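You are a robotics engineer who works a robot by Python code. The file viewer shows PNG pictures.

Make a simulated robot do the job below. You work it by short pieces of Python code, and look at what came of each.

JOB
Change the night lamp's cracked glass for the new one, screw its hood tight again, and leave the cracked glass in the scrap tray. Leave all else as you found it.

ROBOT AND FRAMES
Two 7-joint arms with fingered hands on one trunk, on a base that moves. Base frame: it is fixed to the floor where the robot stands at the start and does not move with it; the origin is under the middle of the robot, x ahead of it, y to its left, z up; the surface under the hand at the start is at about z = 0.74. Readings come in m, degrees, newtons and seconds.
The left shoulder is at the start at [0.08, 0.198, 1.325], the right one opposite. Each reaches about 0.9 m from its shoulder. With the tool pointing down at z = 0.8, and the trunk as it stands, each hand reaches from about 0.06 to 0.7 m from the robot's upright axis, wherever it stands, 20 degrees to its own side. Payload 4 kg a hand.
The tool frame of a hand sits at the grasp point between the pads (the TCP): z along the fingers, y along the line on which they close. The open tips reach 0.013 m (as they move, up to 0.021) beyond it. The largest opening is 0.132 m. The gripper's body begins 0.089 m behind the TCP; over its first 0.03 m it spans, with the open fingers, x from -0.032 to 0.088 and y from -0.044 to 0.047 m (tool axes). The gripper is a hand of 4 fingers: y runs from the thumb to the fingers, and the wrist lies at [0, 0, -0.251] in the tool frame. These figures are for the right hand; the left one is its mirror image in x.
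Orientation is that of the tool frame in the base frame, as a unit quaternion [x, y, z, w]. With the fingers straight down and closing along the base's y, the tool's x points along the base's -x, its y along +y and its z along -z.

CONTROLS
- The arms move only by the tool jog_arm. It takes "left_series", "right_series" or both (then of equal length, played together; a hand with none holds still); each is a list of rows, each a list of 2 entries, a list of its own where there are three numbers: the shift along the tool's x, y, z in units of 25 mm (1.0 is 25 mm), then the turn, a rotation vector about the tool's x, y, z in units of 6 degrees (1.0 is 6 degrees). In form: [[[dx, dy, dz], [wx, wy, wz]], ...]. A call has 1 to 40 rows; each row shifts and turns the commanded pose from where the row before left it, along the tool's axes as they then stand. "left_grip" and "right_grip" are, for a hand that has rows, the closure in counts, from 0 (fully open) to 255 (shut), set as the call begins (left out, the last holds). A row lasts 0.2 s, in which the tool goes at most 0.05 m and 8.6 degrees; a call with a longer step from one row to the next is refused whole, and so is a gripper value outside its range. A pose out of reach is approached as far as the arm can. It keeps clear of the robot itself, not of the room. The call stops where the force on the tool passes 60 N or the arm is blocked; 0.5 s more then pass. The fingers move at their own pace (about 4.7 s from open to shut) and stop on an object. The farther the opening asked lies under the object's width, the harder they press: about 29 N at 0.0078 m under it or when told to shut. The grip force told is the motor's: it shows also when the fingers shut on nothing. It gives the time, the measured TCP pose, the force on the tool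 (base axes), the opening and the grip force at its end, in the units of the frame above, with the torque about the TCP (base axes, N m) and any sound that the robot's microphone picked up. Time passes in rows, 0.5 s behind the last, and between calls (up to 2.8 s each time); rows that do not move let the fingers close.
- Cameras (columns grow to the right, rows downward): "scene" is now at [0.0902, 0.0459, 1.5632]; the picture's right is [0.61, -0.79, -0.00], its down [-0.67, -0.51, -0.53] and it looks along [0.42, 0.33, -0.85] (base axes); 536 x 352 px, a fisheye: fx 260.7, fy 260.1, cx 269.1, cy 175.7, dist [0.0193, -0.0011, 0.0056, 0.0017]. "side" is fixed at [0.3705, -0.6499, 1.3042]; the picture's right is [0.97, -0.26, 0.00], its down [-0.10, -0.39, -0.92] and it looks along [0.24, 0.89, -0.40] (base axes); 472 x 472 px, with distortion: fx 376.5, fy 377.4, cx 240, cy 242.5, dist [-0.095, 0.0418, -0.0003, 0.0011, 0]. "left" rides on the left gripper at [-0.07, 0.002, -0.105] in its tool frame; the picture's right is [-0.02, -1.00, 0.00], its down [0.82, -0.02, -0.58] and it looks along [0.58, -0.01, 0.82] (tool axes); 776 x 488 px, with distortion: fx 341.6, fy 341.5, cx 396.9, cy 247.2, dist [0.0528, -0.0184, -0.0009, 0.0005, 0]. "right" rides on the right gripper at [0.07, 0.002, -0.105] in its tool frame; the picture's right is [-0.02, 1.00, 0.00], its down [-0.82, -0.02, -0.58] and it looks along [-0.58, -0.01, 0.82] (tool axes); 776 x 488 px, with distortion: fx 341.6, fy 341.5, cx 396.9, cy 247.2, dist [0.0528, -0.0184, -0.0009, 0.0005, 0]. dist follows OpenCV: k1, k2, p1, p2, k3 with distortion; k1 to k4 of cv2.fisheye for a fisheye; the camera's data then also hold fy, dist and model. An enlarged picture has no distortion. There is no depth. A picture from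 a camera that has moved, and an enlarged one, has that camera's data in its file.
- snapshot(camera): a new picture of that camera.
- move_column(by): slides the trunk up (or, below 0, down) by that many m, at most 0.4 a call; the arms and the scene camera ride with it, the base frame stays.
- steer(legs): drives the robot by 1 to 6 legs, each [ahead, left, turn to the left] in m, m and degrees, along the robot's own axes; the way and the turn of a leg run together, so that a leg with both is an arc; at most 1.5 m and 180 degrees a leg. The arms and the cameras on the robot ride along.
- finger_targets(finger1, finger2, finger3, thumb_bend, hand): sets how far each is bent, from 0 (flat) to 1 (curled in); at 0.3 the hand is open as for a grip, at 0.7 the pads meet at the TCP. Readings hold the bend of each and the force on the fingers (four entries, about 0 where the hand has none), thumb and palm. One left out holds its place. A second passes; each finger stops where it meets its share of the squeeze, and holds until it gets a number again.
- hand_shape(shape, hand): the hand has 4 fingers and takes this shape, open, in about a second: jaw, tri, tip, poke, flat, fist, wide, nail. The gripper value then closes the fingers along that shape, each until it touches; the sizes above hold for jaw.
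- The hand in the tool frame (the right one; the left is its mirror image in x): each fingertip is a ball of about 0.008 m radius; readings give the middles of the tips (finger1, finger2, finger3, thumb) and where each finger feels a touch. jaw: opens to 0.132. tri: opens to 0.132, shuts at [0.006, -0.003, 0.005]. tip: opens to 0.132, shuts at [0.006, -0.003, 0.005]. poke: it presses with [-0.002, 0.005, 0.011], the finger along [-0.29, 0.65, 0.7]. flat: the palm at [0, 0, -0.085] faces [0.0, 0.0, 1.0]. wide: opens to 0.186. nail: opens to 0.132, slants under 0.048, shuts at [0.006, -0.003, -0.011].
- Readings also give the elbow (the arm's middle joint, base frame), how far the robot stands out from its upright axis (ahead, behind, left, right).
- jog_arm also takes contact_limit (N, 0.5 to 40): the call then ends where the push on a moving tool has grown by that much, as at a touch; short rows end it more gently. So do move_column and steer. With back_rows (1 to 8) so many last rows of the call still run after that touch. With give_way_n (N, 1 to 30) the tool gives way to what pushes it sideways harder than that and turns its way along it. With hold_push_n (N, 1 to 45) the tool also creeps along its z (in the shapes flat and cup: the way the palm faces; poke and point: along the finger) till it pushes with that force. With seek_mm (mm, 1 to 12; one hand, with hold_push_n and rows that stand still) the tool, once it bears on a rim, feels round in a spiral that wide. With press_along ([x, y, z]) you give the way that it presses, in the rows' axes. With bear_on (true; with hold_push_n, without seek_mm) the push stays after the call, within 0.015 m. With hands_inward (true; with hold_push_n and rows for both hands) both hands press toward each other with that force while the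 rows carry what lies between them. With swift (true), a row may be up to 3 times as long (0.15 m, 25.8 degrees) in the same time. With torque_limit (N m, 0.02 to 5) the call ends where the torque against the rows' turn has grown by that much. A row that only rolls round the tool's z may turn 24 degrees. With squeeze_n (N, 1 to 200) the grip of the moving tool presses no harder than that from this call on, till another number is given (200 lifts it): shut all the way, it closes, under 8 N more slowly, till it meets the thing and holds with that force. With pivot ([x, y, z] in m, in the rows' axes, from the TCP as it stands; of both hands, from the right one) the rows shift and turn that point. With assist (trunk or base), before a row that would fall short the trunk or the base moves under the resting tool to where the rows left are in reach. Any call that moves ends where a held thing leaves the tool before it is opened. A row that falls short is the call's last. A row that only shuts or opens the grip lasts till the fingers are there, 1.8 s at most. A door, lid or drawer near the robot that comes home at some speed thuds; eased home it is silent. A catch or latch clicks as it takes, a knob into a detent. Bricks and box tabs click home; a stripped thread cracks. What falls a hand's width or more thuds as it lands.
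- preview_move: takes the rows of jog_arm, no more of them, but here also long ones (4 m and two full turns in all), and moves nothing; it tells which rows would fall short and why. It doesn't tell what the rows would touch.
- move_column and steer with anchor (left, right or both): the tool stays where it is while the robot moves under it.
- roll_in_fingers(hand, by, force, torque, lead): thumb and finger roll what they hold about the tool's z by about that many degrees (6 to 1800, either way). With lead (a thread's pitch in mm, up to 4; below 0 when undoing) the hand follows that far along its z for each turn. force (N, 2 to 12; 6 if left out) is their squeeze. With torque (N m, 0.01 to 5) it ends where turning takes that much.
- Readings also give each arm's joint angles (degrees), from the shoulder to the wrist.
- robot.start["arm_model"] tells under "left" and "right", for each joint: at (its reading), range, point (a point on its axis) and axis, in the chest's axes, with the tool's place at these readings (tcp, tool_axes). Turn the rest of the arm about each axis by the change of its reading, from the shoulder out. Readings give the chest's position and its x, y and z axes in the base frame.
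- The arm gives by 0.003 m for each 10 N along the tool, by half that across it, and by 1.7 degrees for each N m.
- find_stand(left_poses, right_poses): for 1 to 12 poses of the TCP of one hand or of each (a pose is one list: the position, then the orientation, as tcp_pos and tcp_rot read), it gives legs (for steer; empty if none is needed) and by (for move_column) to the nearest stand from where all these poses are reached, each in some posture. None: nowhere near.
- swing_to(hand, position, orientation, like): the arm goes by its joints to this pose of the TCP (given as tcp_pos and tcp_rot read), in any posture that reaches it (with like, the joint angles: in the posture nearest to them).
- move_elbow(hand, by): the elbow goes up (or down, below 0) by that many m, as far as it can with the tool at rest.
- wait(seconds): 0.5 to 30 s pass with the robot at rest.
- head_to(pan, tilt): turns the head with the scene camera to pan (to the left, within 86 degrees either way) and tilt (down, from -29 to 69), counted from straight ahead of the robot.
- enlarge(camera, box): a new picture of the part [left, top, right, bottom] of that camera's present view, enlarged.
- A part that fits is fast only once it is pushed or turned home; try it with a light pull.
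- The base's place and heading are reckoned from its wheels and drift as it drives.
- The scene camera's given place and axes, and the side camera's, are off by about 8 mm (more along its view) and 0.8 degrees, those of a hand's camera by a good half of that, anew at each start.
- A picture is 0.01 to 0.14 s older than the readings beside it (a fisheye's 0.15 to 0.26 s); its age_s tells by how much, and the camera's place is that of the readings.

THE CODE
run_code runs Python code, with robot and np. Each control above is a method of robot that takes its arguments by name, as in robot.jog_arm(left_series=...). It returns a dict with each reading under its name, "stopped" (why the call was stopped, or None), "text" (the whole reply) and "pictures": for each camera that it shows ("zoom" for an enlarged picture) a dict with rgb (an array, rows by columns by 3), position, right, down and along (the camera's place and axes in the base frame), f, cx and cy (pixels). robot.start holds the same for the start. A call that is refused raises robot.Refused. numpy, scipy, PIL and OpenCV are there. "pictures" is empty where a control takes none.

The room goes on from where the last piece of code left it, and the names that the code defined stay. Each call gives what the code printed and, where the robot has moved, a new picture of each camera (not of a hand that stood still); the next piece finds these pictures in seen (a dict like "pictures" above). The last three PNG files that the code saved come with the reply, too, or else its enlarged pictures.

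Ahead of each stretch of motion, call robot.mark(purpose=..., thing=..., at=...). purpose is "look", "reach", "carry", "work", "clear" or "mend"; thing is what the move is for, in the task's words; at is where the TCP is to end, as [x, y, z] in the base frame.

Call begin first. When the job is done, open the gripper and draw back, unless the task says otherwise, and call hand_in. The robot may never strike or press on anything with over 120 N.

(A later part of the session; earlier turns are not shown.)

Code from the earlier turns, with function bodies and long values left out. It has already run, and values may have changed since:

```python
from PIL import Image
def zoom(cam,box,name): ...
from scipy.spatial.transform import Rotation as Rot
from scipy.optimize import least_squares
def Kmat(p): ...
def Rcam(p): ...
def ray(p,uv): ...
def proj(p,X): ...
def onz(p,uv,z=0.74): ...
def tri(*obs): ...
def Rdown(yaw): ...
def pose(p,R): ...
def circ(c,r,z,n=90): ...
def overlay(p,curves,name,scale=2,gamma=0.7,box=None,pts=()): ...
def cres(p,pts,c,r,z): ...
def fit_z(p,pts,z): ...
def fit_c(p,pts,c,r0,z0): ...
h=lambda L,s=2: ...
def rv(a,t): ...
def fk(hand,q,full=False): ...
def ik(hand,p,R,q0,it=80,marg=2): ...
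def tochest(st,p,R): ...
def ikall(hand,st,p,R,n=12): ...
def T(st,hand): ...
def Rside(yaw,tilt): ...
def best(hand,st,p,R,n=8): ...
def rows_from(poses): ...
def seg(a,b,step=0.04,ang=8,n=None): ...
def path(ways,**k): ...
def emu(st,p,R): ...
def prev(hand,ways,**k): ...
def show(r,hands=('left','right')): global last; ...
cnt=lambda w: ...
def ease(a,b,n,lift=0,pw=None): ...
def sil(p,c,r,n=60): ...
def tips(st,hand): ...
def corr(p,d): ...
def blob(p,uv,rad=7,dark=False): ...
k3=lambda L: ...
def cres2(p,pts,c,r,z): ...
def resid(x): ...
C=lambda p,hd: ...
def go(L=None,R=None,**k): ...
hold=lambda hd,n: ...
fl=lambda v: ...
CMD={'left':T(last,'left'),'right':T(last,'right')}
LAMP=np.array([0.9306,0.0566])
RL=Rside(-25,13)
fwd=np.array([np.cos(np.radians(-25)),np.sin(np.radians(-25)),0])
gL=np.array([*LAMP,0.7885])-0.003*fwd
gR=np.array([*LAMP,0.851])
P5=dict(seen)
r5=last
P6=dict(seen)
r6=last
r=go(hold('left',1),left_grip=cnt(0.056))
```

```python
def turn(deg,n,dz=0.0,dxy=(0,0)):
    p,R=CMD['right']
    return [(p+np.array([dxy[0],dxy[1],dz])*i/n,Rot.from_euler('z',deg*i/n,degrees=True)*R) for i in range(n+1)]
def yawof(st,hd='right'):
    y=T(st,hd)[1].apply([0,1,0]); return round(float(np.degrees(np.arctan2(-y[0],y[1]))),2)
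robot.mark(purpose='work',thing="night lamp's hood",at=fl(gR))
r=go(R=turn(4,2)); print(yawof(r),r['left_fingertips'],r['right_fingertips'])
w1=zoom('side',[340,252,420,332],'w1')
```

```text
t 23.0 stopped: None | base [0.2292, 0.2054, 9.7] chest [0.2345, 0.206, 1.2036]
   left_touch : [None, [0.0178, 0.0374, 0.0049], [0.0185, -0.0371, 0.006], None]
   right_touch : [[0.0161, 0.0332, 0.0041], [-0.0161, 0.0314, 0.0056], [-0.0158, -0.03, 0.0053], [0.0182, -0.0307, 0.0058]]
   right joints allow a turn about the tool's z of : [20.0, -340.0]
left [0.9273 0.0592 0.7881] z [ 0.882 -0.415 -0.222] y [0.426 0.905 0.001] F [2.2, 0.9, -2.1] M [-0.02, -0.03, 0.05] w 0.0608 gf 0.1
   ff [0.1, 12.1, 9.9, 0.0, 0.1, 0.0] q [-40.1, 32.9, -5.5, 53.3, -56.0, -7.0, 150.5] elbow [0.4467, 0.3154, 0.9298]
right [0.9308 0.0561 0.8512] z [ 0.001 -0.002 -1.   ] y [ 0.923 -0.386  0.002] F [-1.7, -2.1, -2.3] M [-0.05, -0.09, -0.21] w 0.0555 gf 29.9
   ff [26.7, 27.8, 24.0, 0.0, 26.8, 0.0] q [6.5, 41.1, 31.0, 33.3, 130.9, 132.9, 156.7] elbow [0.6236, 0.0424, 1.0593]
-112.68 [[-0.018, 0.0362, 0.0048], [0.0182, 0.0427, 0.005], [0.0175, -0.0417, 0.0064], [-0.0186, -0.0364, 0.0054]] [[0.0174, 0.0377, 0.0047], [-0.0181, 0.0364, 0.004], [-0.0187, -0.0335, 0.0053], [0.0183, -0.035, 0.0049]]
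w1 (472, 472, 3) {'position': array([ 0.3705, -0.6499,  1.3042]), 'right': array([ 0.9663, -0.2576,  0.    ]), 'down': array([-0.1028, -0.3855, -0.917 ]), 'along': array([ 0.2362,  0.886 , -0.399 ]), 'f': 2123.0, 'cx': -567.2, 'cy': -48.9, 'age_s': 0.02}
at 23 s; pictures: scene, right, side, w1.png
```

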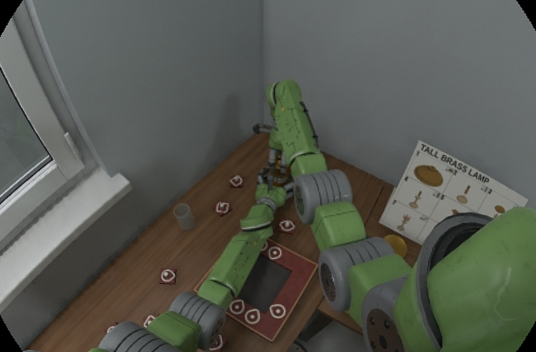

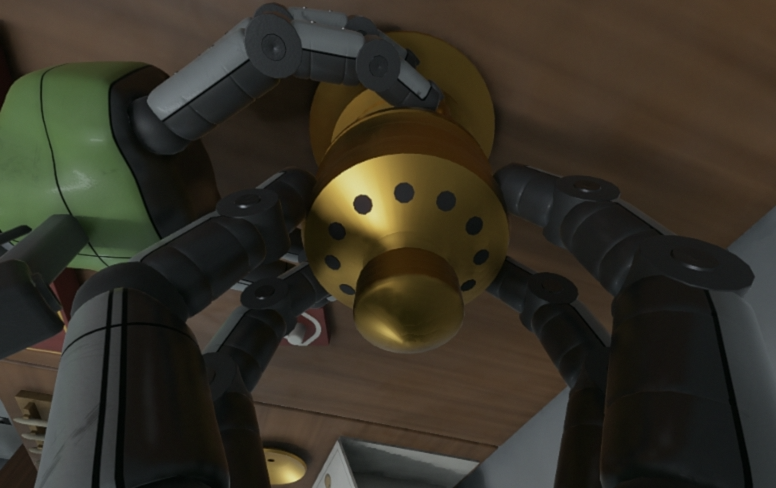

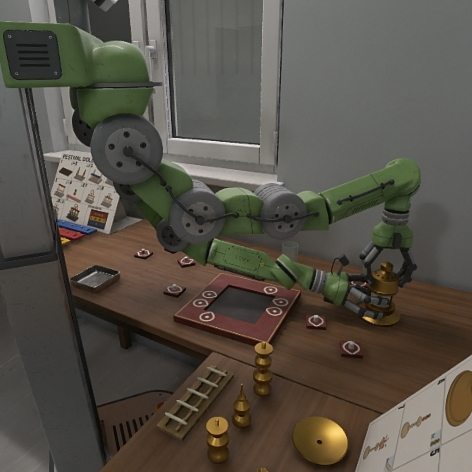

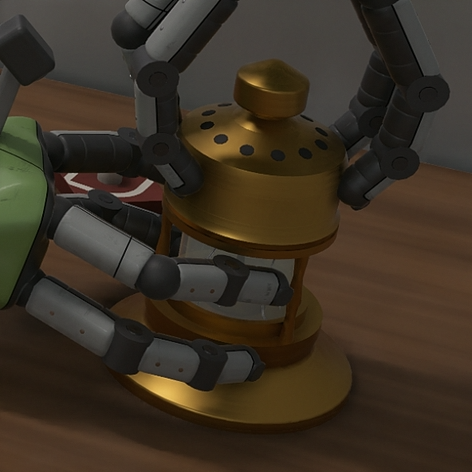

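```python
r=go(R=turn(8,3)); print(yawof(r),r['left_fingertips'],r['right_fingertips'])
w2=zoom('side',[340,252,420,332],'w2')
```

```text
t 24.1 stopped: None | base [0.2292, 0.2054, 9.7] chest [0.2342, 0.2055, 1.2037]
   left_touch : [None, [0.0184, 0.0369, 0.0048], [0.0185, -0.0371, 0.0057], None]
   right_touch : [[0.0166, 0.0334, 0.005], [-0.016, 0.031, 0.0053], [-0.0153, -0.03, 0.0044], [0.0181, -0.0311, 0.0049]]
   right joints allow a turn about the tool's z of : [30.0, -330.0]
left [0.9272 0.0595 0.7882] z [ 0.882 -0.416 -0.221] y [0.427 0.904 0.001] F [3.2, 1.4, -3.0] M [0.02, -0.03, 0.11] w 0.0604 gf 0.1
   ff [0.1, 18.4, 15.2, 0.1, 0.0, 0.0] q [-40.1, 32.8, -5.5, 53.4, -56.1, -7.1, 150.6] elbow [0.4475, 0.3145, 0.9312]
right [0.9303 0.0563 0.8512] z [ 0.004 -0.002 -1.   ] y [ 0.968 -0.251  0.004] F [-3.4, -4.4, 0.6] M [-0.03, 0.08, -0.14] w 0.0555 gf 28.3
   ff [26.2, 28.4, 25.0, 0.1, 27.5, 0.0] q [6.4, 40.7, 31.9, 32.6, 131.4, 132.1, 149.3] elbow [0.6237, 0.044, 1.0597]
-104.54 [[-0.018, 0.0362, 0.0048], [0.0175, 0.042, 0.0045], [0.0175, -0.0417, 0.0064], [-0.0186, -0.0364, 0.0054]] [[0.0174, 0.0377, 0.0047], [-0.0181, 0.0364, 0.004], [-0.0187, -0.0335, 0.0053], [0.0195, -0.0358, 0.0046]]
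w2 (472, 472, 3) {'position': array([ 0.3705, -0.6499,  1.3042]), 'right': array([ 0.9663, -0.2576,  0.    ]), 'down': array([-0.1028, -0.3855, -0.917 ]), 'along': array([ 0.2362,  0.886 , -0.399 ]), 'f': 2123.0, 'cx': -567.2, 'cy': -48.9, 'age_s': 0.02}
at 24 s; pictures: scene, right, side, w2.png
```

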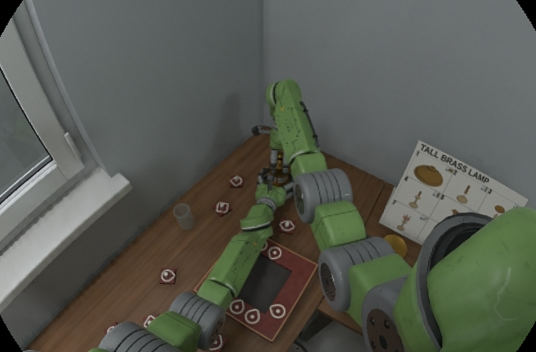

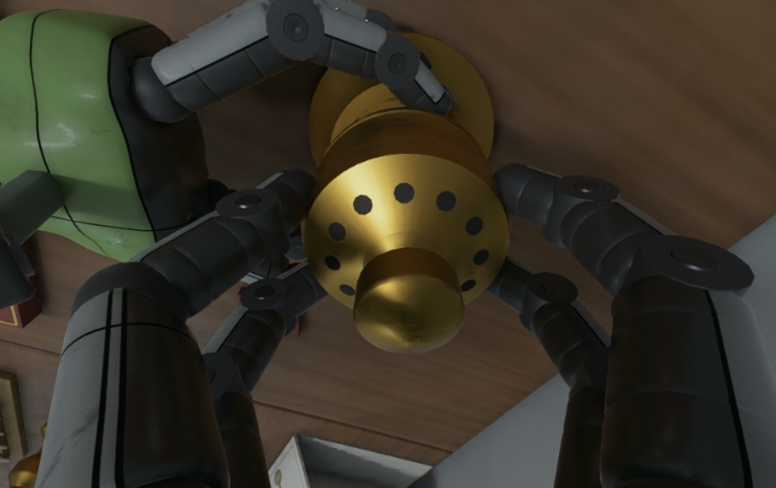

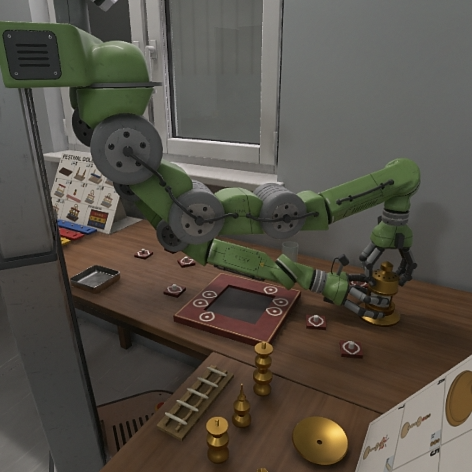

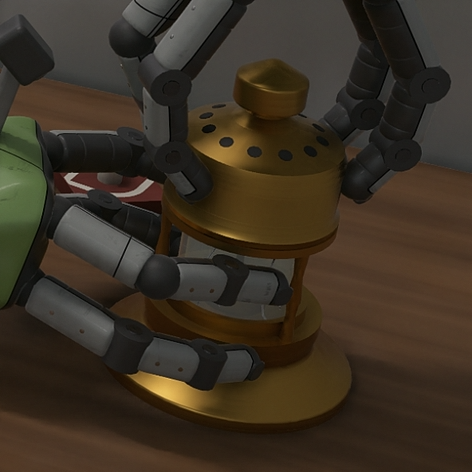

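```python
r=go(R=turn(144,10,dz=0.0014)); print(yawof(r))
w3=zoom('side',[340,252,420,332],'w3')
```

```text
t 26.6 stopped: None | base [0.2291, 0.2054, 9.7] chest [0.2359, 0.2077, 1.2036]
   left_touch : [None, [0.0177, 0.0386, 0.0051], [0.0184, -0.0366, 0.005], None]
   right_touch : [[0.016, 0.0333, 0.0052], [-0.0159, 0.0324, 0.0052], [-0.0161, -0.0306, 0.0047], [0.0178, -0.0303, 0.0046]]
   right joints allow a turn about the tool's z of : [170.0, -180.0]
left [0.9266 0.0586 0.7887] z [ 0.88  -0.419 -0.224] y [0.43  0.903 0.001] F [-1.0, 2.1, 0.7] M [0.05, 0.0, -0.05] w 0.0603 gf 0.0
   ff [0.0, 23.7, 22.7, 0.0, 0.0, 0.0] q [-40.2, 32.7, -5.2, 53.0, -55.6, -6.8, 149.8] elbow [0.4475, 0.3145, 0.9312]
right [0.9324 0.0582 0.8518] z [ 0.004  0.006 -1.   ] y [-0.646  0.763  0.002] F [3.1, 0.5, -3.0] M [0.02, 0.12, -0.02] w 0.0555 gf 28.7
   ff [27.5, 27.6, 25.0, 0.1, 28.1, 0.0] q [6.6, 39.6, 44.3, 15.5, 137.9, 122.5, 10.6] elbow [0.6208, 0.0408, 1.0903]
40.24
w3 (472, 472, 3) {'position': array([ 0.3705, -0.6499,  1.3042]), 'right': array([ 0.9663, -0.2576,  0.    ]), 'down': array([-0.1028, -0.3855, -0.917 ]), 'along': array([ 0.2362,  0.886 , -0.399 ]), 'f': 2123.0, 'cx': -567.2, 'cy': -48.9, 'age_s': 0.052}
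at 27 s; pictures: scene, right, side, w3.png
```

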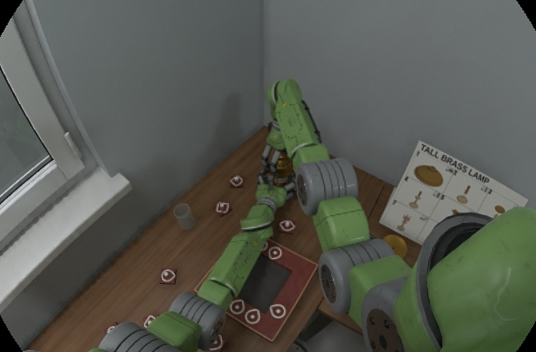

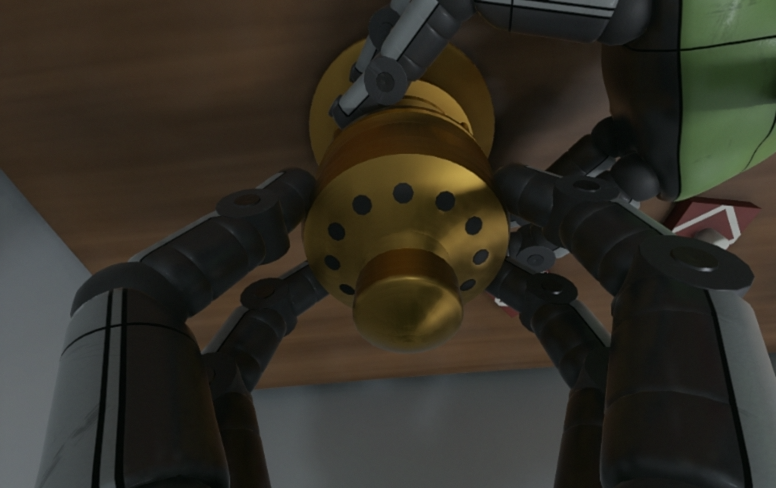

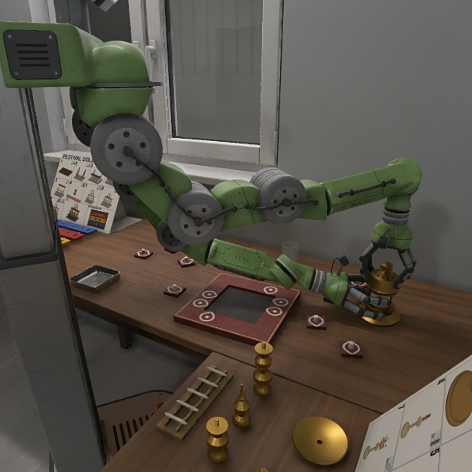

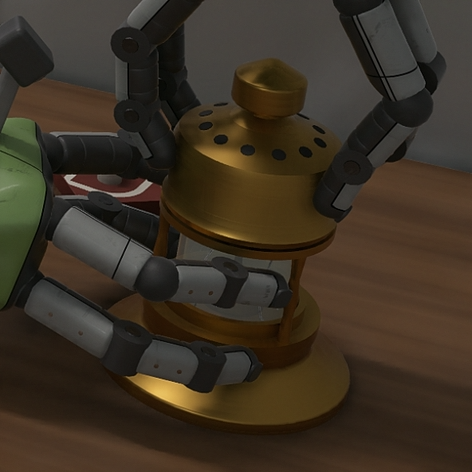

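```python
r=go(R=turn(168,10,dz=0.0012)); print(yawof(r))
w4=zoom('side',[340,252,420,332],'w4')
s=robot.snapshot(camera='left'); Image.fromarray((255*(s['pictures']['left']['rgb']/255.)**0.6).astype(np.uint8)).save('o1.png')
```

```text
t 29.3 stopped: None | base [0.2292, 0.2054, 9.7] chest [0.2358, 0.2068, 1.2018]
   left_touch : [None, [0.0177, 0.0379, 0.0049], [0.0179, -0.0376, 0.0054], None]
   right_touch : [[0.0161, 0.0323, 0.0053], [-0.0164, 0.0319, 0.0052], [-0.0157, -0.0309, 0.0053], [0.0173, -0.0311, 0.0048]]
   right joints allow a turn about the tool's z of : [340.0, -20.0]
left [0.9283 0.0583 0.7884] z [ 0.881 -0.42  -0.22 ] y [ 0.43   0.903 -0.001] F [3.2, -1.0, -1.4] M [-0.02, -0.04, -0.02] w 0.0603 gf 0.0
   ff [0.1, 23.9, 23.0, 0.1, 0.0, 0.0] q [-40.0, 32.3, -4.3, 52.7, -54.3, -6.8, 148.6] elbow [0.4495, 0.315, 0.9301]
right [0.9309 0.0578 0.8522] z [ 0.002  0.    -1.   ] y [ 0.477 -0.879  0.   ] F [-3.8, -0.8, -0.6] M [-0.02, 0.02, -0.01] w 0.0555 gf 29.0
   ff [27.8, 29.4, 26.8, 0.1, 28.7, 0.1] q [6.5, 39.8, 45.2, 14.0, 137.6, 122.4, -157.6] elbow [0.6213, 0.0429, 1.095]
-151.51
w4 (472, 472, 3) {'position': array([ 0.3705, -0.6499,  1.3042]), 'right': array([ 0.9663, -0.2576,  0.    ]), 'down': array([-0.1028, -0.3855, -0.917 ]), 'along': array([ 0.2362,  0.886 , -0.399 ]), 'f': 2123.0, 'cx': -567.2, 'cy': -48.9, 'age_s': 0.051}
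at 29 s; pictures: scene, right, side, w4.png, o1.png
```

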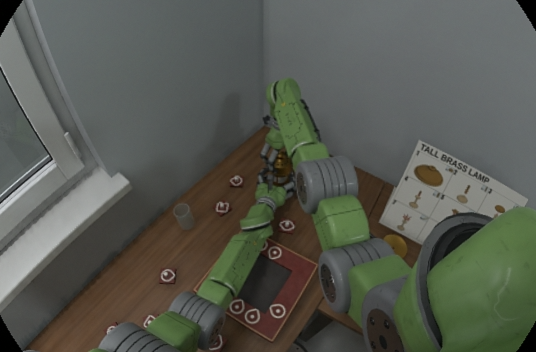

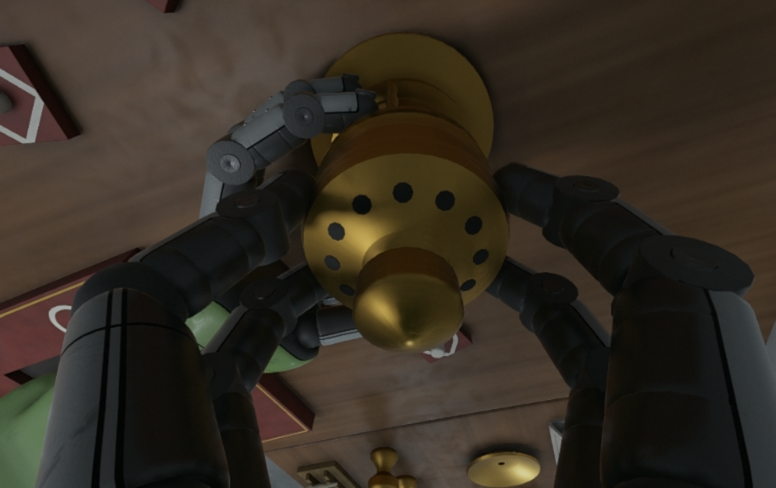

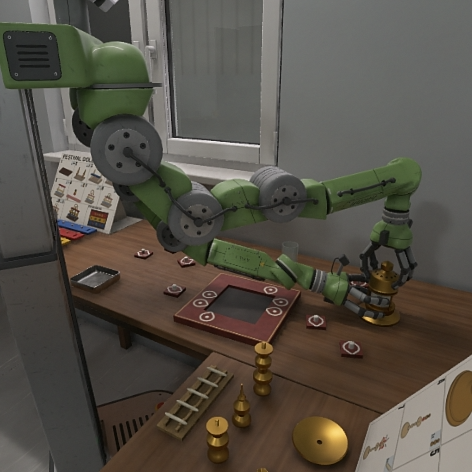

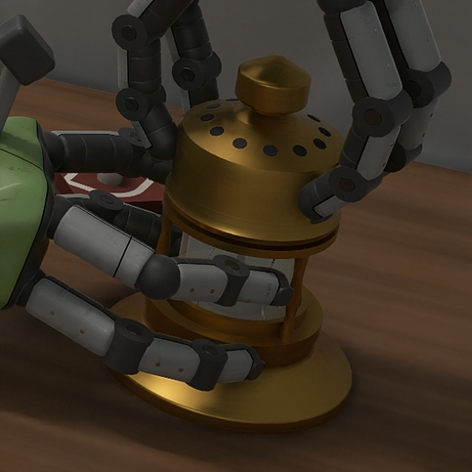

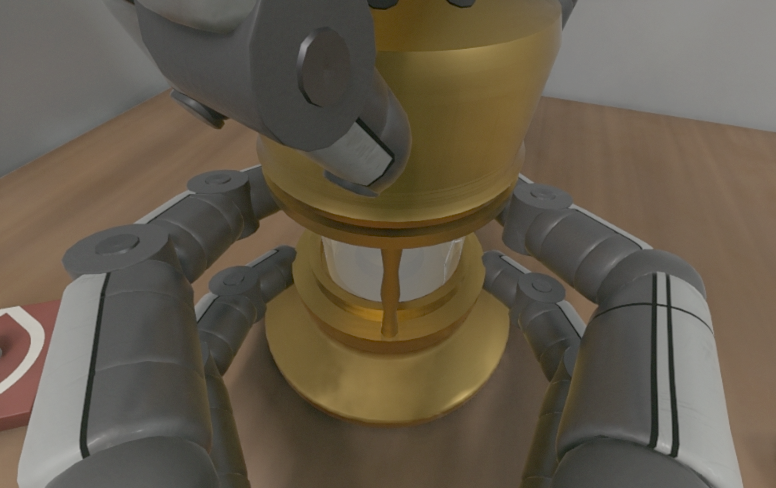

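```python
r7=last; P7=dict(seen); cm=CMD['right']
r=go(R=turn(0,2,dz=0.003)); print(yawof(r))
w5=zoom('side',[340,252,420,332],'w5')
```

```text
t 30.2 stopped: None | base [0.2292, 0.2054, 9.7] chest [0.2344, 0.2073, 1.2016]
   left_touch : [None, [0.0182, 0.0377, 0.0046], [0.0179, -0.0372, 0.0052], None]
   right_touch : [[0.0161, 0.033, 0.0052], [-0.0165, 0.0325, 0.0043], [-0.0156, -0.0295, 0.0054], [0.0173, -0.0306, 0.0052]]
   right joints allow a turn about the tool's z of : [340.0, -10.0]
left [0.9284 0.0581 0.7882] z [ 0.881 -0.418 -0.221] y [0.429 0.903 0.001] F [1.5, 0.0, -1.4] M [-0.02, -0.05, -0.02] w 0.0603 gf 0.0
   ff [0.0, 24.1, 22.7, 0.1, 0.1, 0.0] q [-40.1, 32.2, -4.2, 52.8, -54.1, -6.9, 148.5] elbow [0.4495, 0.315, 0.9301]
right [0.9308 0.0578 0.8522] z [ 0.  0. -1.] y [ 0.477 -0.879  0.   ] F [-2.6, -2.2, -3.9] M [-0.06, 0.03, 0.02] w 0.0555 gf 29.1
   ff [28.5, 29.3, 26.4, 0.0, 28.5, 0.0] q [6.5, 39.7, 45.4, 14.0, 137.5, 122.6, -157.7] elbow [0.6213, 0.0429, 1.095]
-151.51
w5 (472, 472, 3) {'position': array([ 0.3705, -0.6499,  1.3042]), 'right': array([ 0.9663, -0.2576,  0.    ]), 'down': array([-0.1028, -0.3855, -0.917 ]), 'along': array([ 0.2362,  0.886 , -0.399 ]), 'f': 2123.0, 'cx': -567.2, 'cy': -48.9, 'age_s': 0.051}
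at 30 s; pictures: scene, side, w5.png
```

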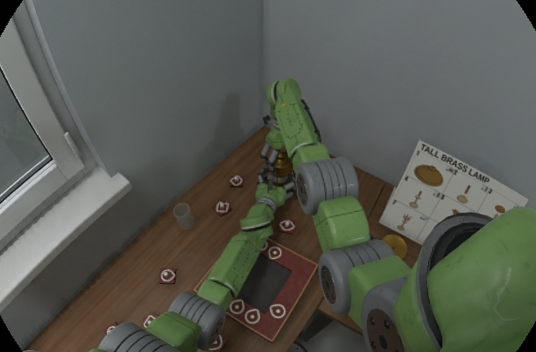

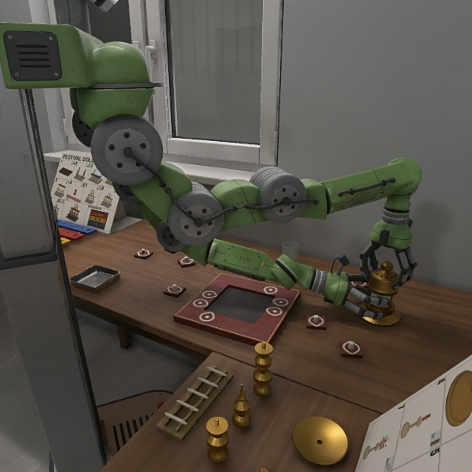

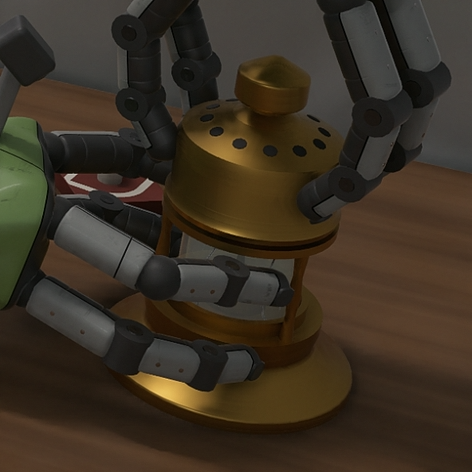

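```python
def spin(deg,dz=0.0,dxy=(0,0),mx=22):
    n=int(np.ceil(abs(deg)/mx))+1; v=np.ones(n); v[0]=v[-1]=0.5; s=np.r_[0,np.cumsum(v)/v.sum()]
    p,R=CMD['right']
    return [(p+np.array([dxy[0],dxy[1],dz])*t,R*Rot.from_euler('z',-deg*t,degrees=True)) for t in s]
print(CMD['right'][0])
robot.mark(purpose='work',thing="night lamp's hood",at=[0.9306,0.0566,0.854])
r=go(R=hold('right',1),right_grip=cnt(0.078)); print(r['right_fingertips'])
assert max(r['right_finger forces'])<1
r=go(R=spin(-324,dz=-0.002)); print(yawof(r))
```

```text
[0.9306 0.0566 0.8566]
t 32.6 stopped: None | base [0.2292, 0.2054, 9.7] chest [0.2342, 0.2075, 1.2017]
   left_mean force : [3.01, -0.64, -2.41]
   left_touch : [None, [0.0187, 0.0378, 0.0049], [0.0182, -0.0368, 0.0047], None]
   right_mean force : [-0.12, -0.03, -0.34]
   right joints allow a turn about the tool's z of : [340.0, -10.0]
left [0.9282 0.0582 0.7882] z [ 0.881 -0.418 -0.221] y [0.429 0.903 0.001] F [2.9, -1.3, -1.4] M [-0.03, -0.07, -0.02] w 0.0603 gf 0.1
   ff [0.1, 23.8, 23.0, 0.0, 0.0, 0.0] q [-40.1, 32.3, -4.4, 52.9, -54.4, -6.9, 148.7] elbow [0.4495, 0.315, 0.9301]
right [0.9305 0.0574 0.8524] z [-0.     0.002 -1.   ] y [ 0.477 -0.879 -0.002] F [-0.1, -0.1, 0.1] M [0.0, 0.01, 0.03] w 0.0787 gf 0.1
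   ff [0.0, 0.0, 0.0, 0.1, 0.1, 0.1] q [6.6, 39.8, 45.4, 13.8, 137.6, 122.6, -157.8] elbow [0.6183, 0.04, 1.0925]
[[0.0171, 0.048, 0.0051], [-0.018, 0.0464, 0.0051], [-0.018, -0.0479, 0.005], [0.0197, -0.0466, 0.0047]]
t 36.5 stopped: None | base [0.2292, 0.2054, 9.7] chest [0.2342, 0.2075, 1.2016]
   left_touch : [None, [0.018, 0.0383, 0.0052], [0.0182, -0.0376, 0.0048], None]
   right joints allow a turn about the tool's z of : [20.0, -340.0]
left [0.9282 0.0582 0.7882] z [ 0.881 -0.418 -0.221] y [0.429 0.903 0.001] F [2.5, -1.4, -2.3] M [0.0, -0.03, -0.01] w 0.0603 gf 0.0
   ff [0.1, 23.9, 23.1, 0.0, 0.0, 0.1] q [-40.1, 32.3, -4.4, 52.9, -54.3, -6.9, 148.7] elbow [0.4485, 0.3162, 0.9289]
right [0.9321 0.059  0.8541] z [ 0.004  0.    -1.   ] y [ 0.897 -0.442  0.004] F [0.3, 0.8, 0.3] M [-0.03, -0.03, 0.02] w 0.0787 gf 0.1
   ff [0.0, 0.0, 0.0, 0.1, 0.0, 0.1] q [6.5, 51.5, 2.8, 57.4, 122.4, 144.8, 151.7] elbow [0.6304, 0.0434, 1.0293]
-116.24
at 36 s; pictures: scene, right, side
```

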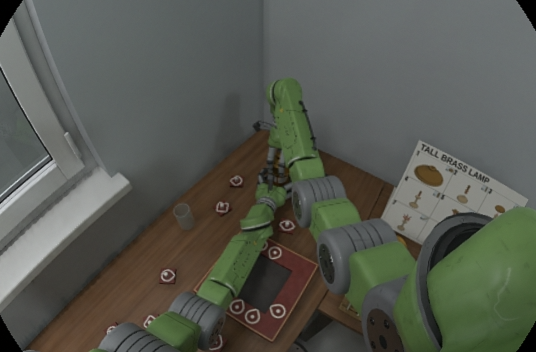

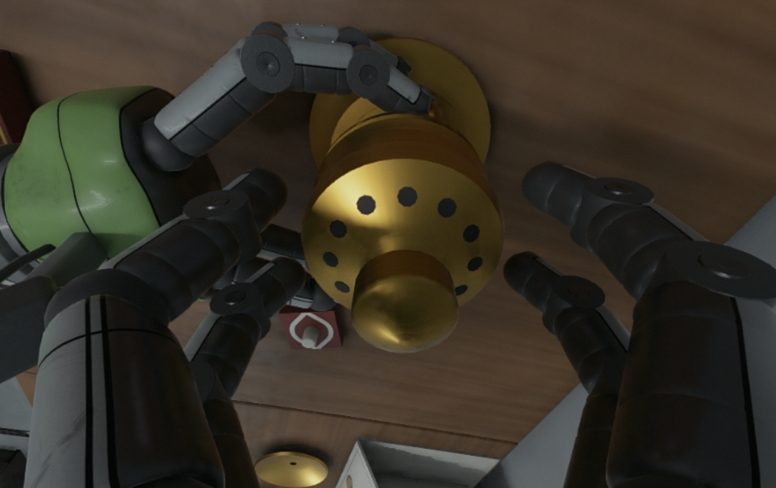

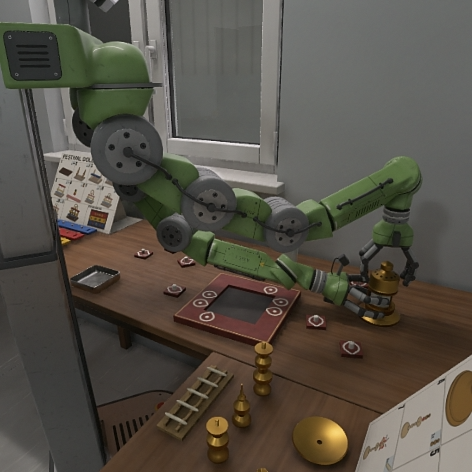

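```python
from scipy import ndimage as ndi
def find_holes(p,box=(310,160,505,310)):
    im=p['rgb'].astype(float); m=((im[:,:,0]-im[:,:,2])<14)
    lab,n=ndi.label(m); out=[]
    for i,sl in enumerate(ndi.find_objects(lab)):
        a=(lab[sl]==i+1); A=a.sum()
        if 110<A<420 and A/a.size>0.6:
            cy,cx=ndi.center_of_mass(a); cx+=sl[1].start; cy+=sl[0].start
            if box[0]<cx<box[2] and box[1]<cy<box[3]: out.append((cx,cy))
    return np.array(out)
def hood_pose(p,st):
    q=C(p,'right'); H=find_holes(p)
    f=least_squares(lambda x:cres2(q,H,x[:2],0.0241,x[2]),[*T(st,'right')[0]+[0,0,0.01]],x_scale=0.001)
    tp,R=T(st,'right'); A=np.array([np.arctan2(*(onz(q,u,f.x[2])[:2]-f.x[:2])[::-1]) for u in H])
    return f.x,R.inv().apply(f.x-tp),len(H),round(float(np.degrees(np.angle(np.exp(12j*A).sum())/12)),1)
for P,st in ((P5,r5),(P6,r6),(P7,r7),(seen,last)): print(hood_pose(P['right'],st))
```

```text
(array([0.93  , 0.0555, 0.8629]), array([-0.001 ,  0.0001, -0.0113]), 7, 5.2)
(array([0.9312, 0.057 , 0.8632]), array([ 0.0012,  0.0005, -0.0121]), 7, 5.1)
(array([0.9317, 0.0558, 0.8648]), array([-0.0002,  0.0022, -0.0126]), 8, -0.2)
(array([0.9309, 0.0563, 0.8636]), array([-0.003 ,  0.0002, -0.0095]), 7, -0.3)
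at 36 s; pictures: none, as the robot has not moved
```

```python
p,R=CMD['right']; tgt=(p+[-0.001,-0.0025,0],R)
r=go(R=[CMD['right'],tgt]+[tgt]*5,right_grip=255); print(r['right_fingertips']); print(hood_pose(robot.snapshot(camera='right')['pictures']['right'],r))
```

```text
t 38.2 stopped: None | base [0.2292, 0.2054, 9.7] chest [0.2342, 0.2074, 1.2016]
   left_mean force : [2.27, -0.26, -3.04]
   left_touch : [None, [0.0177, 0.0377, 0.0046], [0.0192, -0.0372, 0.0048], None]
   right_mean force : [-0.75, -0.11, 0.03]
   right_touch : [[0.0163, 0.032, 0.0047], [-0.0165, 0.0299, 0.0053], [-0.0161, -0.0316, 0.0052], [0.0165, -0.0335, 0.004]]
   right joints allow a turn about the tool's z of : [20.0, -340.0]
left [0.9282 0.0582 0.7882] z [ 0.881 -0.418 -0.221] y [0.429 0.903 0.001] F [1.9, -0.2, -3.1] M [0.03, -0.05, 0.01] w 0.0603 gf 0.1
   ff [0.0, 23.9, 23.0, 0.0, 0.0, 0.0] q [-40.1, 32.3, -4.3, 52.9, -54.3, -6.9, 148.6] elbow [0.4485, 0.3162, 0.9289]
right [0.9297 0.0545 0.8532] z [ 0.006  0.001 -1.   ] y [ 0.898 -0.441  0.005] F [-1.8, -0.2, 0.3] M [-0.03, -0.05, 0.06] w 0.0561 gf 28.9
   ff [26.1, 24.8, 23.1, 0.1, 26.0, 0.0] q [6.7, 50.9, 3.2, 57.9, 121.9, 145.4, 150.9] elbow [0.6277, 0.0378, 1.0283]
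[[0.0179, 0.0365, 0.0049], [-0.0174, 0.0339, 0.0047], [-0.0174, -0.0353, 0.0043], [0.0191, -0.0368, 0.0049]]
(array([0.9317, 0.057 , 0.8655]), array([ 0.0032,  0.0008, -0.0122]), 7, -0.4)
at 38 s; pictures: scene, right, side
```

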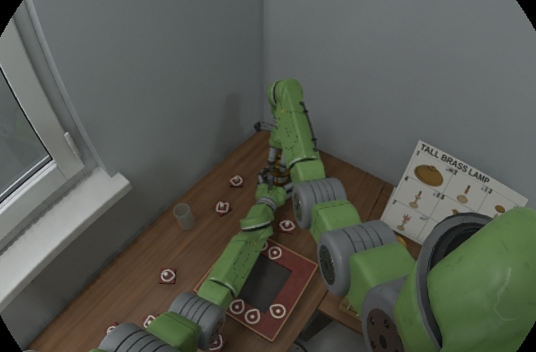

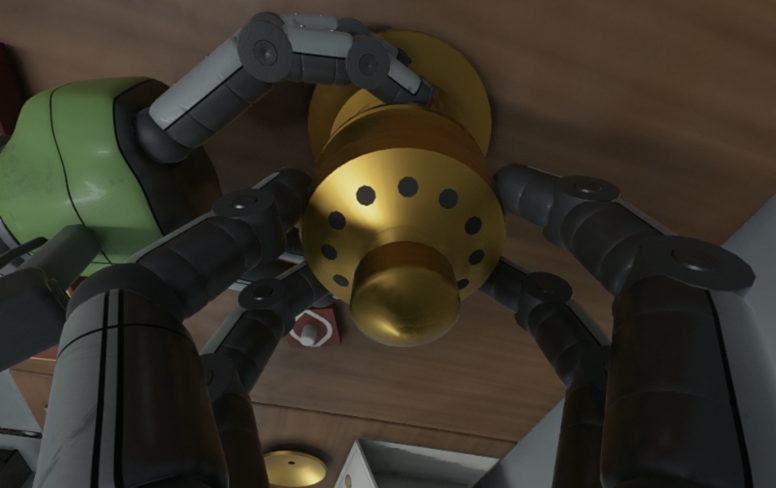

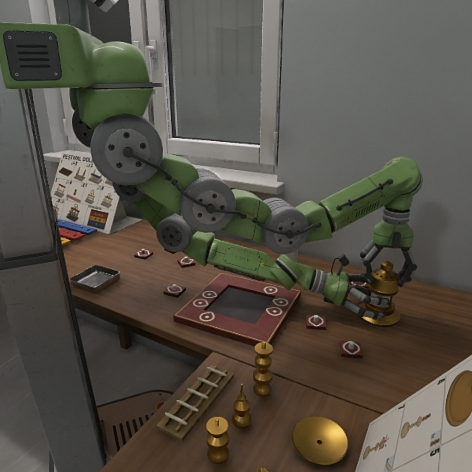

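```python
def spin(deg,dz=0.0,dxy=(0,0),mx=22,off=(0,0,0)):
    n=int(np.ceil(abs(deg)/mx))+1; v=np.ones(n); v[0]=v[-1]=0.5; s=np.r_[0,np.cumsum(v)/v.sum()]
    p,R=CMD['right']; c=p+R.apply(off); out=[]
    for t in s:
        Rn=R*Rot.from_euler('z',-deg*t,degrees=True); out.append((c-Rn.apply(off)+np.array([dxy[0],dxy[1],dz])*t,Rn))
    return out
OFF=np.array([0.002,-0.0005,0])
r=go(R=spin(180,dz=0.0045,mx=18,off=OFF)); print(yawof(r))
w6=zoom('side',[340,252,420,332],'w6')
```

```text
t 40.8 stopped: None | base [0.2292, 0.2054, 9.7] chest [0.2347, 0.2076, 1.2016]
   left_touch : [None, [0.0177, 0.0387, 0.005], [0.0182, -0.0365, 0.0046], None]
   right_touch : [[0.0168, 0.0322, 0.0044], [-0.016, 0.03, 0.0045], [-0.0176, -0.0313, 0.0051], [0.0169, -0.0337, 0.0039]]
   right joints allow a turn about the tool's z of : [200.0, -160.0]
left [0.9278 0.0578 0.7879] z [ 0.881 -0.419 -0.221] y [0.43  0.903 0.002] F [-2.1, 0.7, 1.1] M [0.06, 0.02, -0.01] w 0.0603 gf 0.0
   ff [0.0, 23.6, 22.7, 0.1, 0.0, 0.1] q [-40.2, 32.0, -3.9, 52.8, -53.7, -7.1, 148.1] elbow [0.4485, 0.3162, 0.9289]
right [0.9306 0.06   0.8555] z [ 0.002  0.004 -1.   ] y [-0.899  0.438 -0.   ] F [2.8, -1.4, -5.5] M [0.02, 0.13, 0.03] w 0.0561 gf 28.5
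   ff [26.3, 25.1, 23.5, 0.1, 27.0, 0.0] q [6.4, 42.5, 26.3, 38.8, 128.4, 136.9, -22.5] elbow [0.6244, 0.0438, 1.0509]
64.01
w6 (472, 472, 3) {'position': array([ 0.3705, -0.6499,  1.3042]), 'right': array([ 0.9663, -0.2576,  0.    ]), 'down': array([-0.1028, -0.3855, -0.917 ]), 'along': array([ 0.2362,  0.886 , -0.399 ]), 'f': 2123.0, 'cx': -567.2, 'cy': -48.9, 'age_s': 0.051}
at 41 s; pictures: scene, right, side, w6.png
```

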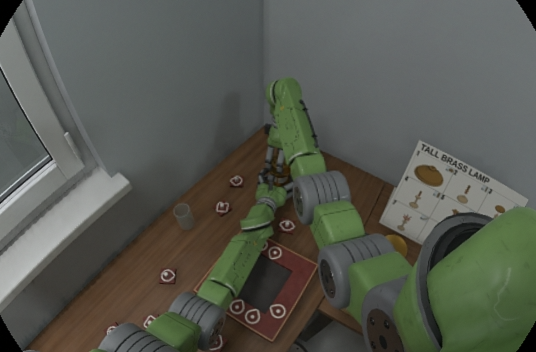

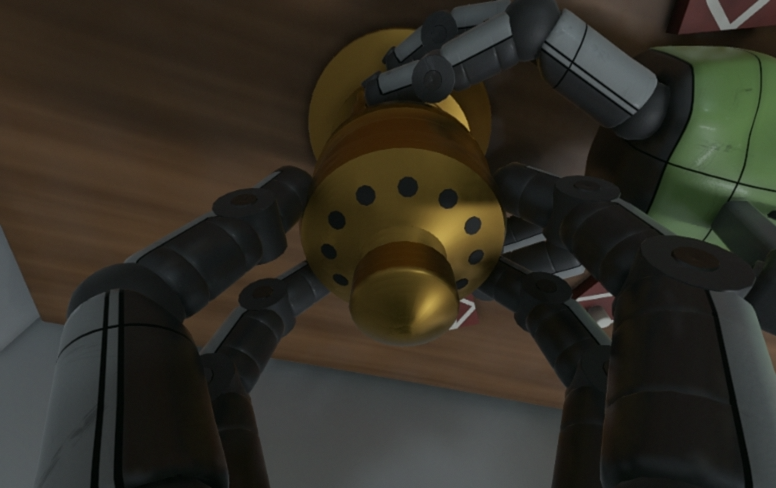

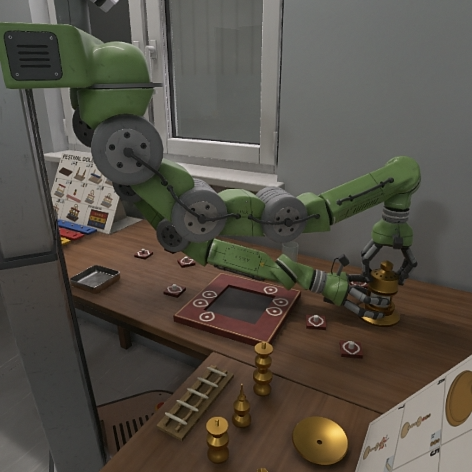

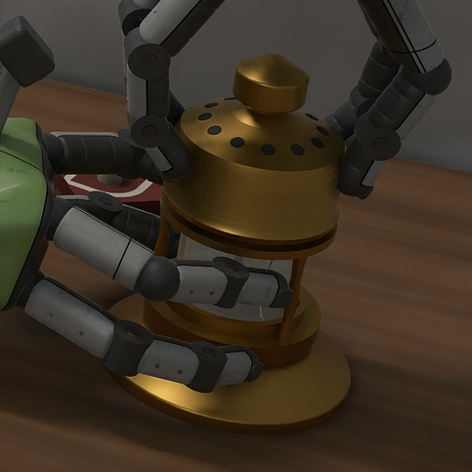

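```python
r8=last; P8=dict(seen)
r=go(R=spin(150,dz=0.0013,mx=18,off=OFF)); print(yawof(r))
w7=zoom('side',[340,252,420,332],'w7')
s=robot.snapshot(camera='left'); Image.fromarray((255*(s['pictures']['left']['rgb']/255.)**0.6).astype(np.uint8)).save('o1.png')
```

```text
t 43.2 stopped: None | base [0.2292, 0.2054, 9.7] chest [0.2349, 0.2074, 1.2016]
   left_touch : [None, [0.017, 0.0369, 0.0051], [0.0185, -0.0364, 0.0057], None]
   right_touch : [[0.0173, 0.0321, 0.0055], [-0.0165, 0.0304, 0.005], [-0.0162, -0.0312, 0.0047], [0.0171, -0.0336, 0.0037]]
   right joints allow a turn about the tool's z of : [350.0, -10.0]
left [0.9281 0.0578 0.788 ] z [ 0.881 -0.418 -0.223] y [0.429 0.903 0.   ] F [-0.5, -0.4, 1.1] M [0.01, -0.01, 0.04] w 0.0603 gf 0.0
   ff [0.0, 22.9, 23.4, 0.0, 0.0, 0.0] q [-40.2, 32.0, -4.0, 52.9, -53.9, -7.2, 148.4] elbow [0.4485, 0.3162, 0.9289]
right [0.9297 0.0559 0.8559] z [-0.001 -0.002 -1.   ] y [ 0.56  -0.828  0.001] F [0.0, 0.6, -9.2] M [-0.06, -0.07, 0.01] w 0.0561 gf 28.0
   ff [27.1, 25.3, 23.4, 0.1, 26.7, 0.0] q [6.7, 39.2, 45.0, 16.4, 136.1, 124.9, -165.0] elbow [0.6185, 0.0406, 1.0929]
-145.92
w7 (472, 472, 3) {'position': array([ 0.3705, -0.6499,  1.3042]), 'right': array([ 0.9663, -0.2576,  0.    ]), 'down': array([-0.1028, -0.3855, -0.917 ]), 'along': array([ 0.2362,  0.886 , -0.399 ]), 'f': 2123.0, 'cx': -567.2, 'cy': -48.9, 'age_s': 0.05}
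at 43 s; pictures: scene, right, side, w7.png, o1.png
```

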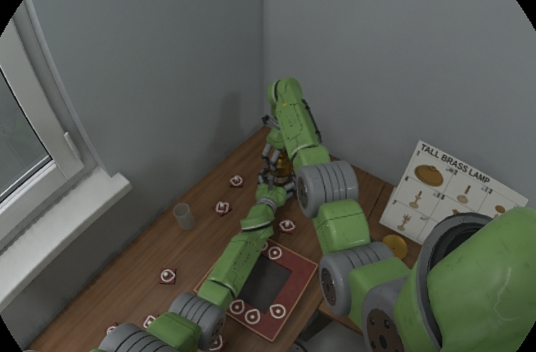

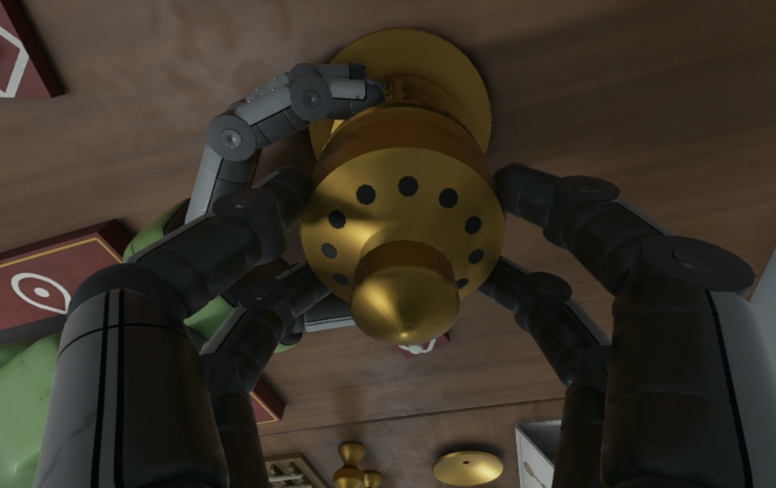

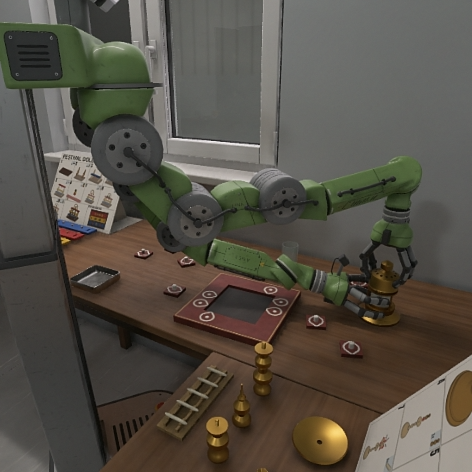

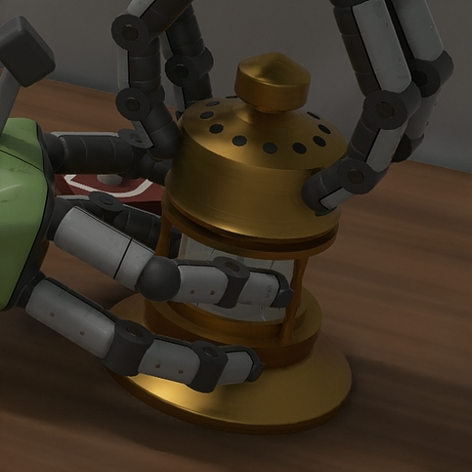

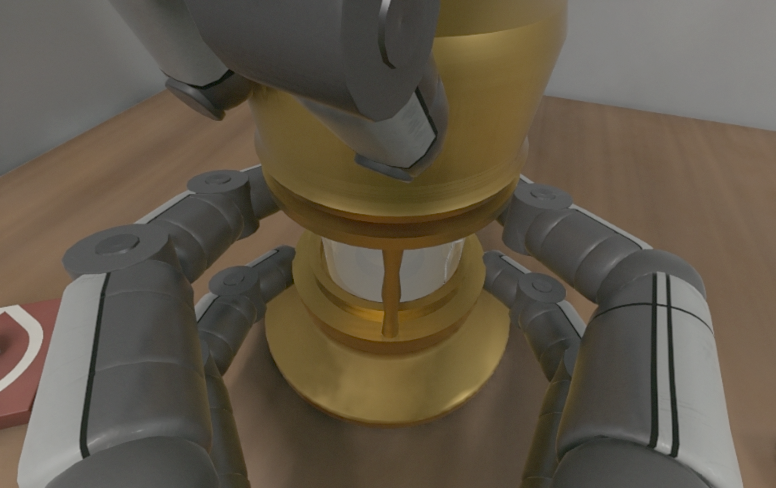

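```python
r9=last; P9=dict(seen); print(CMD['right'][0], hood_pose(seen['right'],last))
p,R=CMD['right']; tgt=(np.array([0.9303,0.0560,0.8575]),R)
r=go(R=[CMD['right'],tgt]+[tgt]*6,right_grip=cnt(0.078)); print(r['right_fingertips'])
assert max(r['right_finger forces'])<1
r=go(R=spin(-324,dz=-0.001)); print(yawof(r)); print(hood_pose(r['pictures']['right'] if 'right' in r['pictures'] else robot.snapshot(camera='right')['pictures']['right'],r))
```

```text
[0.9286 0.0546 0.8604] (array([0.9289, 0.0556, 0.8669]), array([-0.0009, -0.0002, -0.011 ]), 8, -0.5)
t 44.7 stopped: None | base [0.2292, 0.2054, 9.7] chest [0.2339, 0.2074, 1.2016]
   left_mean force : [2.09, -0.76, -1.78]
   left_touch : [None, [0.0183, 0.0372, 0.0053], [0.0177, -0.0374, 0.0049], None]
   right_mean force : [-0.76, -0.39, -0.9]
   right joints allow a turn about the tool's z of : [350.0, -10.0]
left [0.9279 0.0581 0.7882] z [ 0.881 -0.418 -0.223] y [0.429 0.903 0.   ] F [1.2, -0.8, -2.2] M [0.02, -0.05, -0.01] w 0.0603 gf 0.1
   ff [0.0, 23.0, 23.6, 0.0, 0.0, 0.0] q [-40.1, 32.3, -4.3, 52.8, -54.2, -6.9, 148.6] elbow [0.4485, 0.3162, 0.9289]
right [0.931  0.0569 0.858 ] z [ 0.002  0.001 -1.   ] y [ 0.559 -0.829  0.001] F [-0.3, 0.0, -0.2] M [0.0, -0.02, 0.01] w 0.0786 gf 0.2
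   ff [0.1, 0.0, 0.0, 0.1, 0.0, 0.1] q [6.6, 39.8, 44.3, 16.4, 136.3, 124.7, -164.6] elbow [0.6205, 0.0398, 1.0899]
[[0.0186, 0.0468, 0.0045], [-0.0176, 0.0476, 0.0048], [-0.0182, -0.0485, 0.0053], [0.0193, -0.0469, 0.0053]]
t 49.0 stopped: None | base [0.2292, 0.2054, 9.7] chest [0.234, 0.2075, 1.2016]
   left_touch : [None, [0.0182, 0.0382, 0.0056], [0.0184, -0.0359, 0.0045], None]
   right joints allow a turn about the tool's z of : [20.0, -330.0]
left [0.9279 0.0581 0.7882] z [ 0.881 -0.418 -0.223] y [0.429 0.903 0.   ] F [1.0, -1.5, -3.1] M [0.0, -0.03, -0.04] w 0.0603 gf 0.1
   ff [0.0, 23.5, 23.4, 0.0, 0.1, 0.0] q [-40.1, 32.2, -4.2, 52.8, -54.1, -7.0, 148.5] elbow [0.4485, 0.3162, 0.9289]
right [0.9293 0.0573 0.8558] z [ 0.     0.003 -1.   ] y [ 0.94  -0.341 -0.   ] F [0.3, -0.1, 0.6] M [-0.03, -0.01, 0.03] w 0.0786 gf 0.0
   ff [0.1, 0.1, 0.0, 0.1, 0.1, 0.0] q [6.6, 51.6, 2.2, 58.3, 121.4, 146.2, 144.3] elbow [0.6302, 0.0439, 1.0252]
-109.95
(array([0.9318, 0.0557, 0.8669]), array([-0.0007,  0.0029, -0.0111]), 7, -0.7)
at 49 s; pictures: scene, right, side
```

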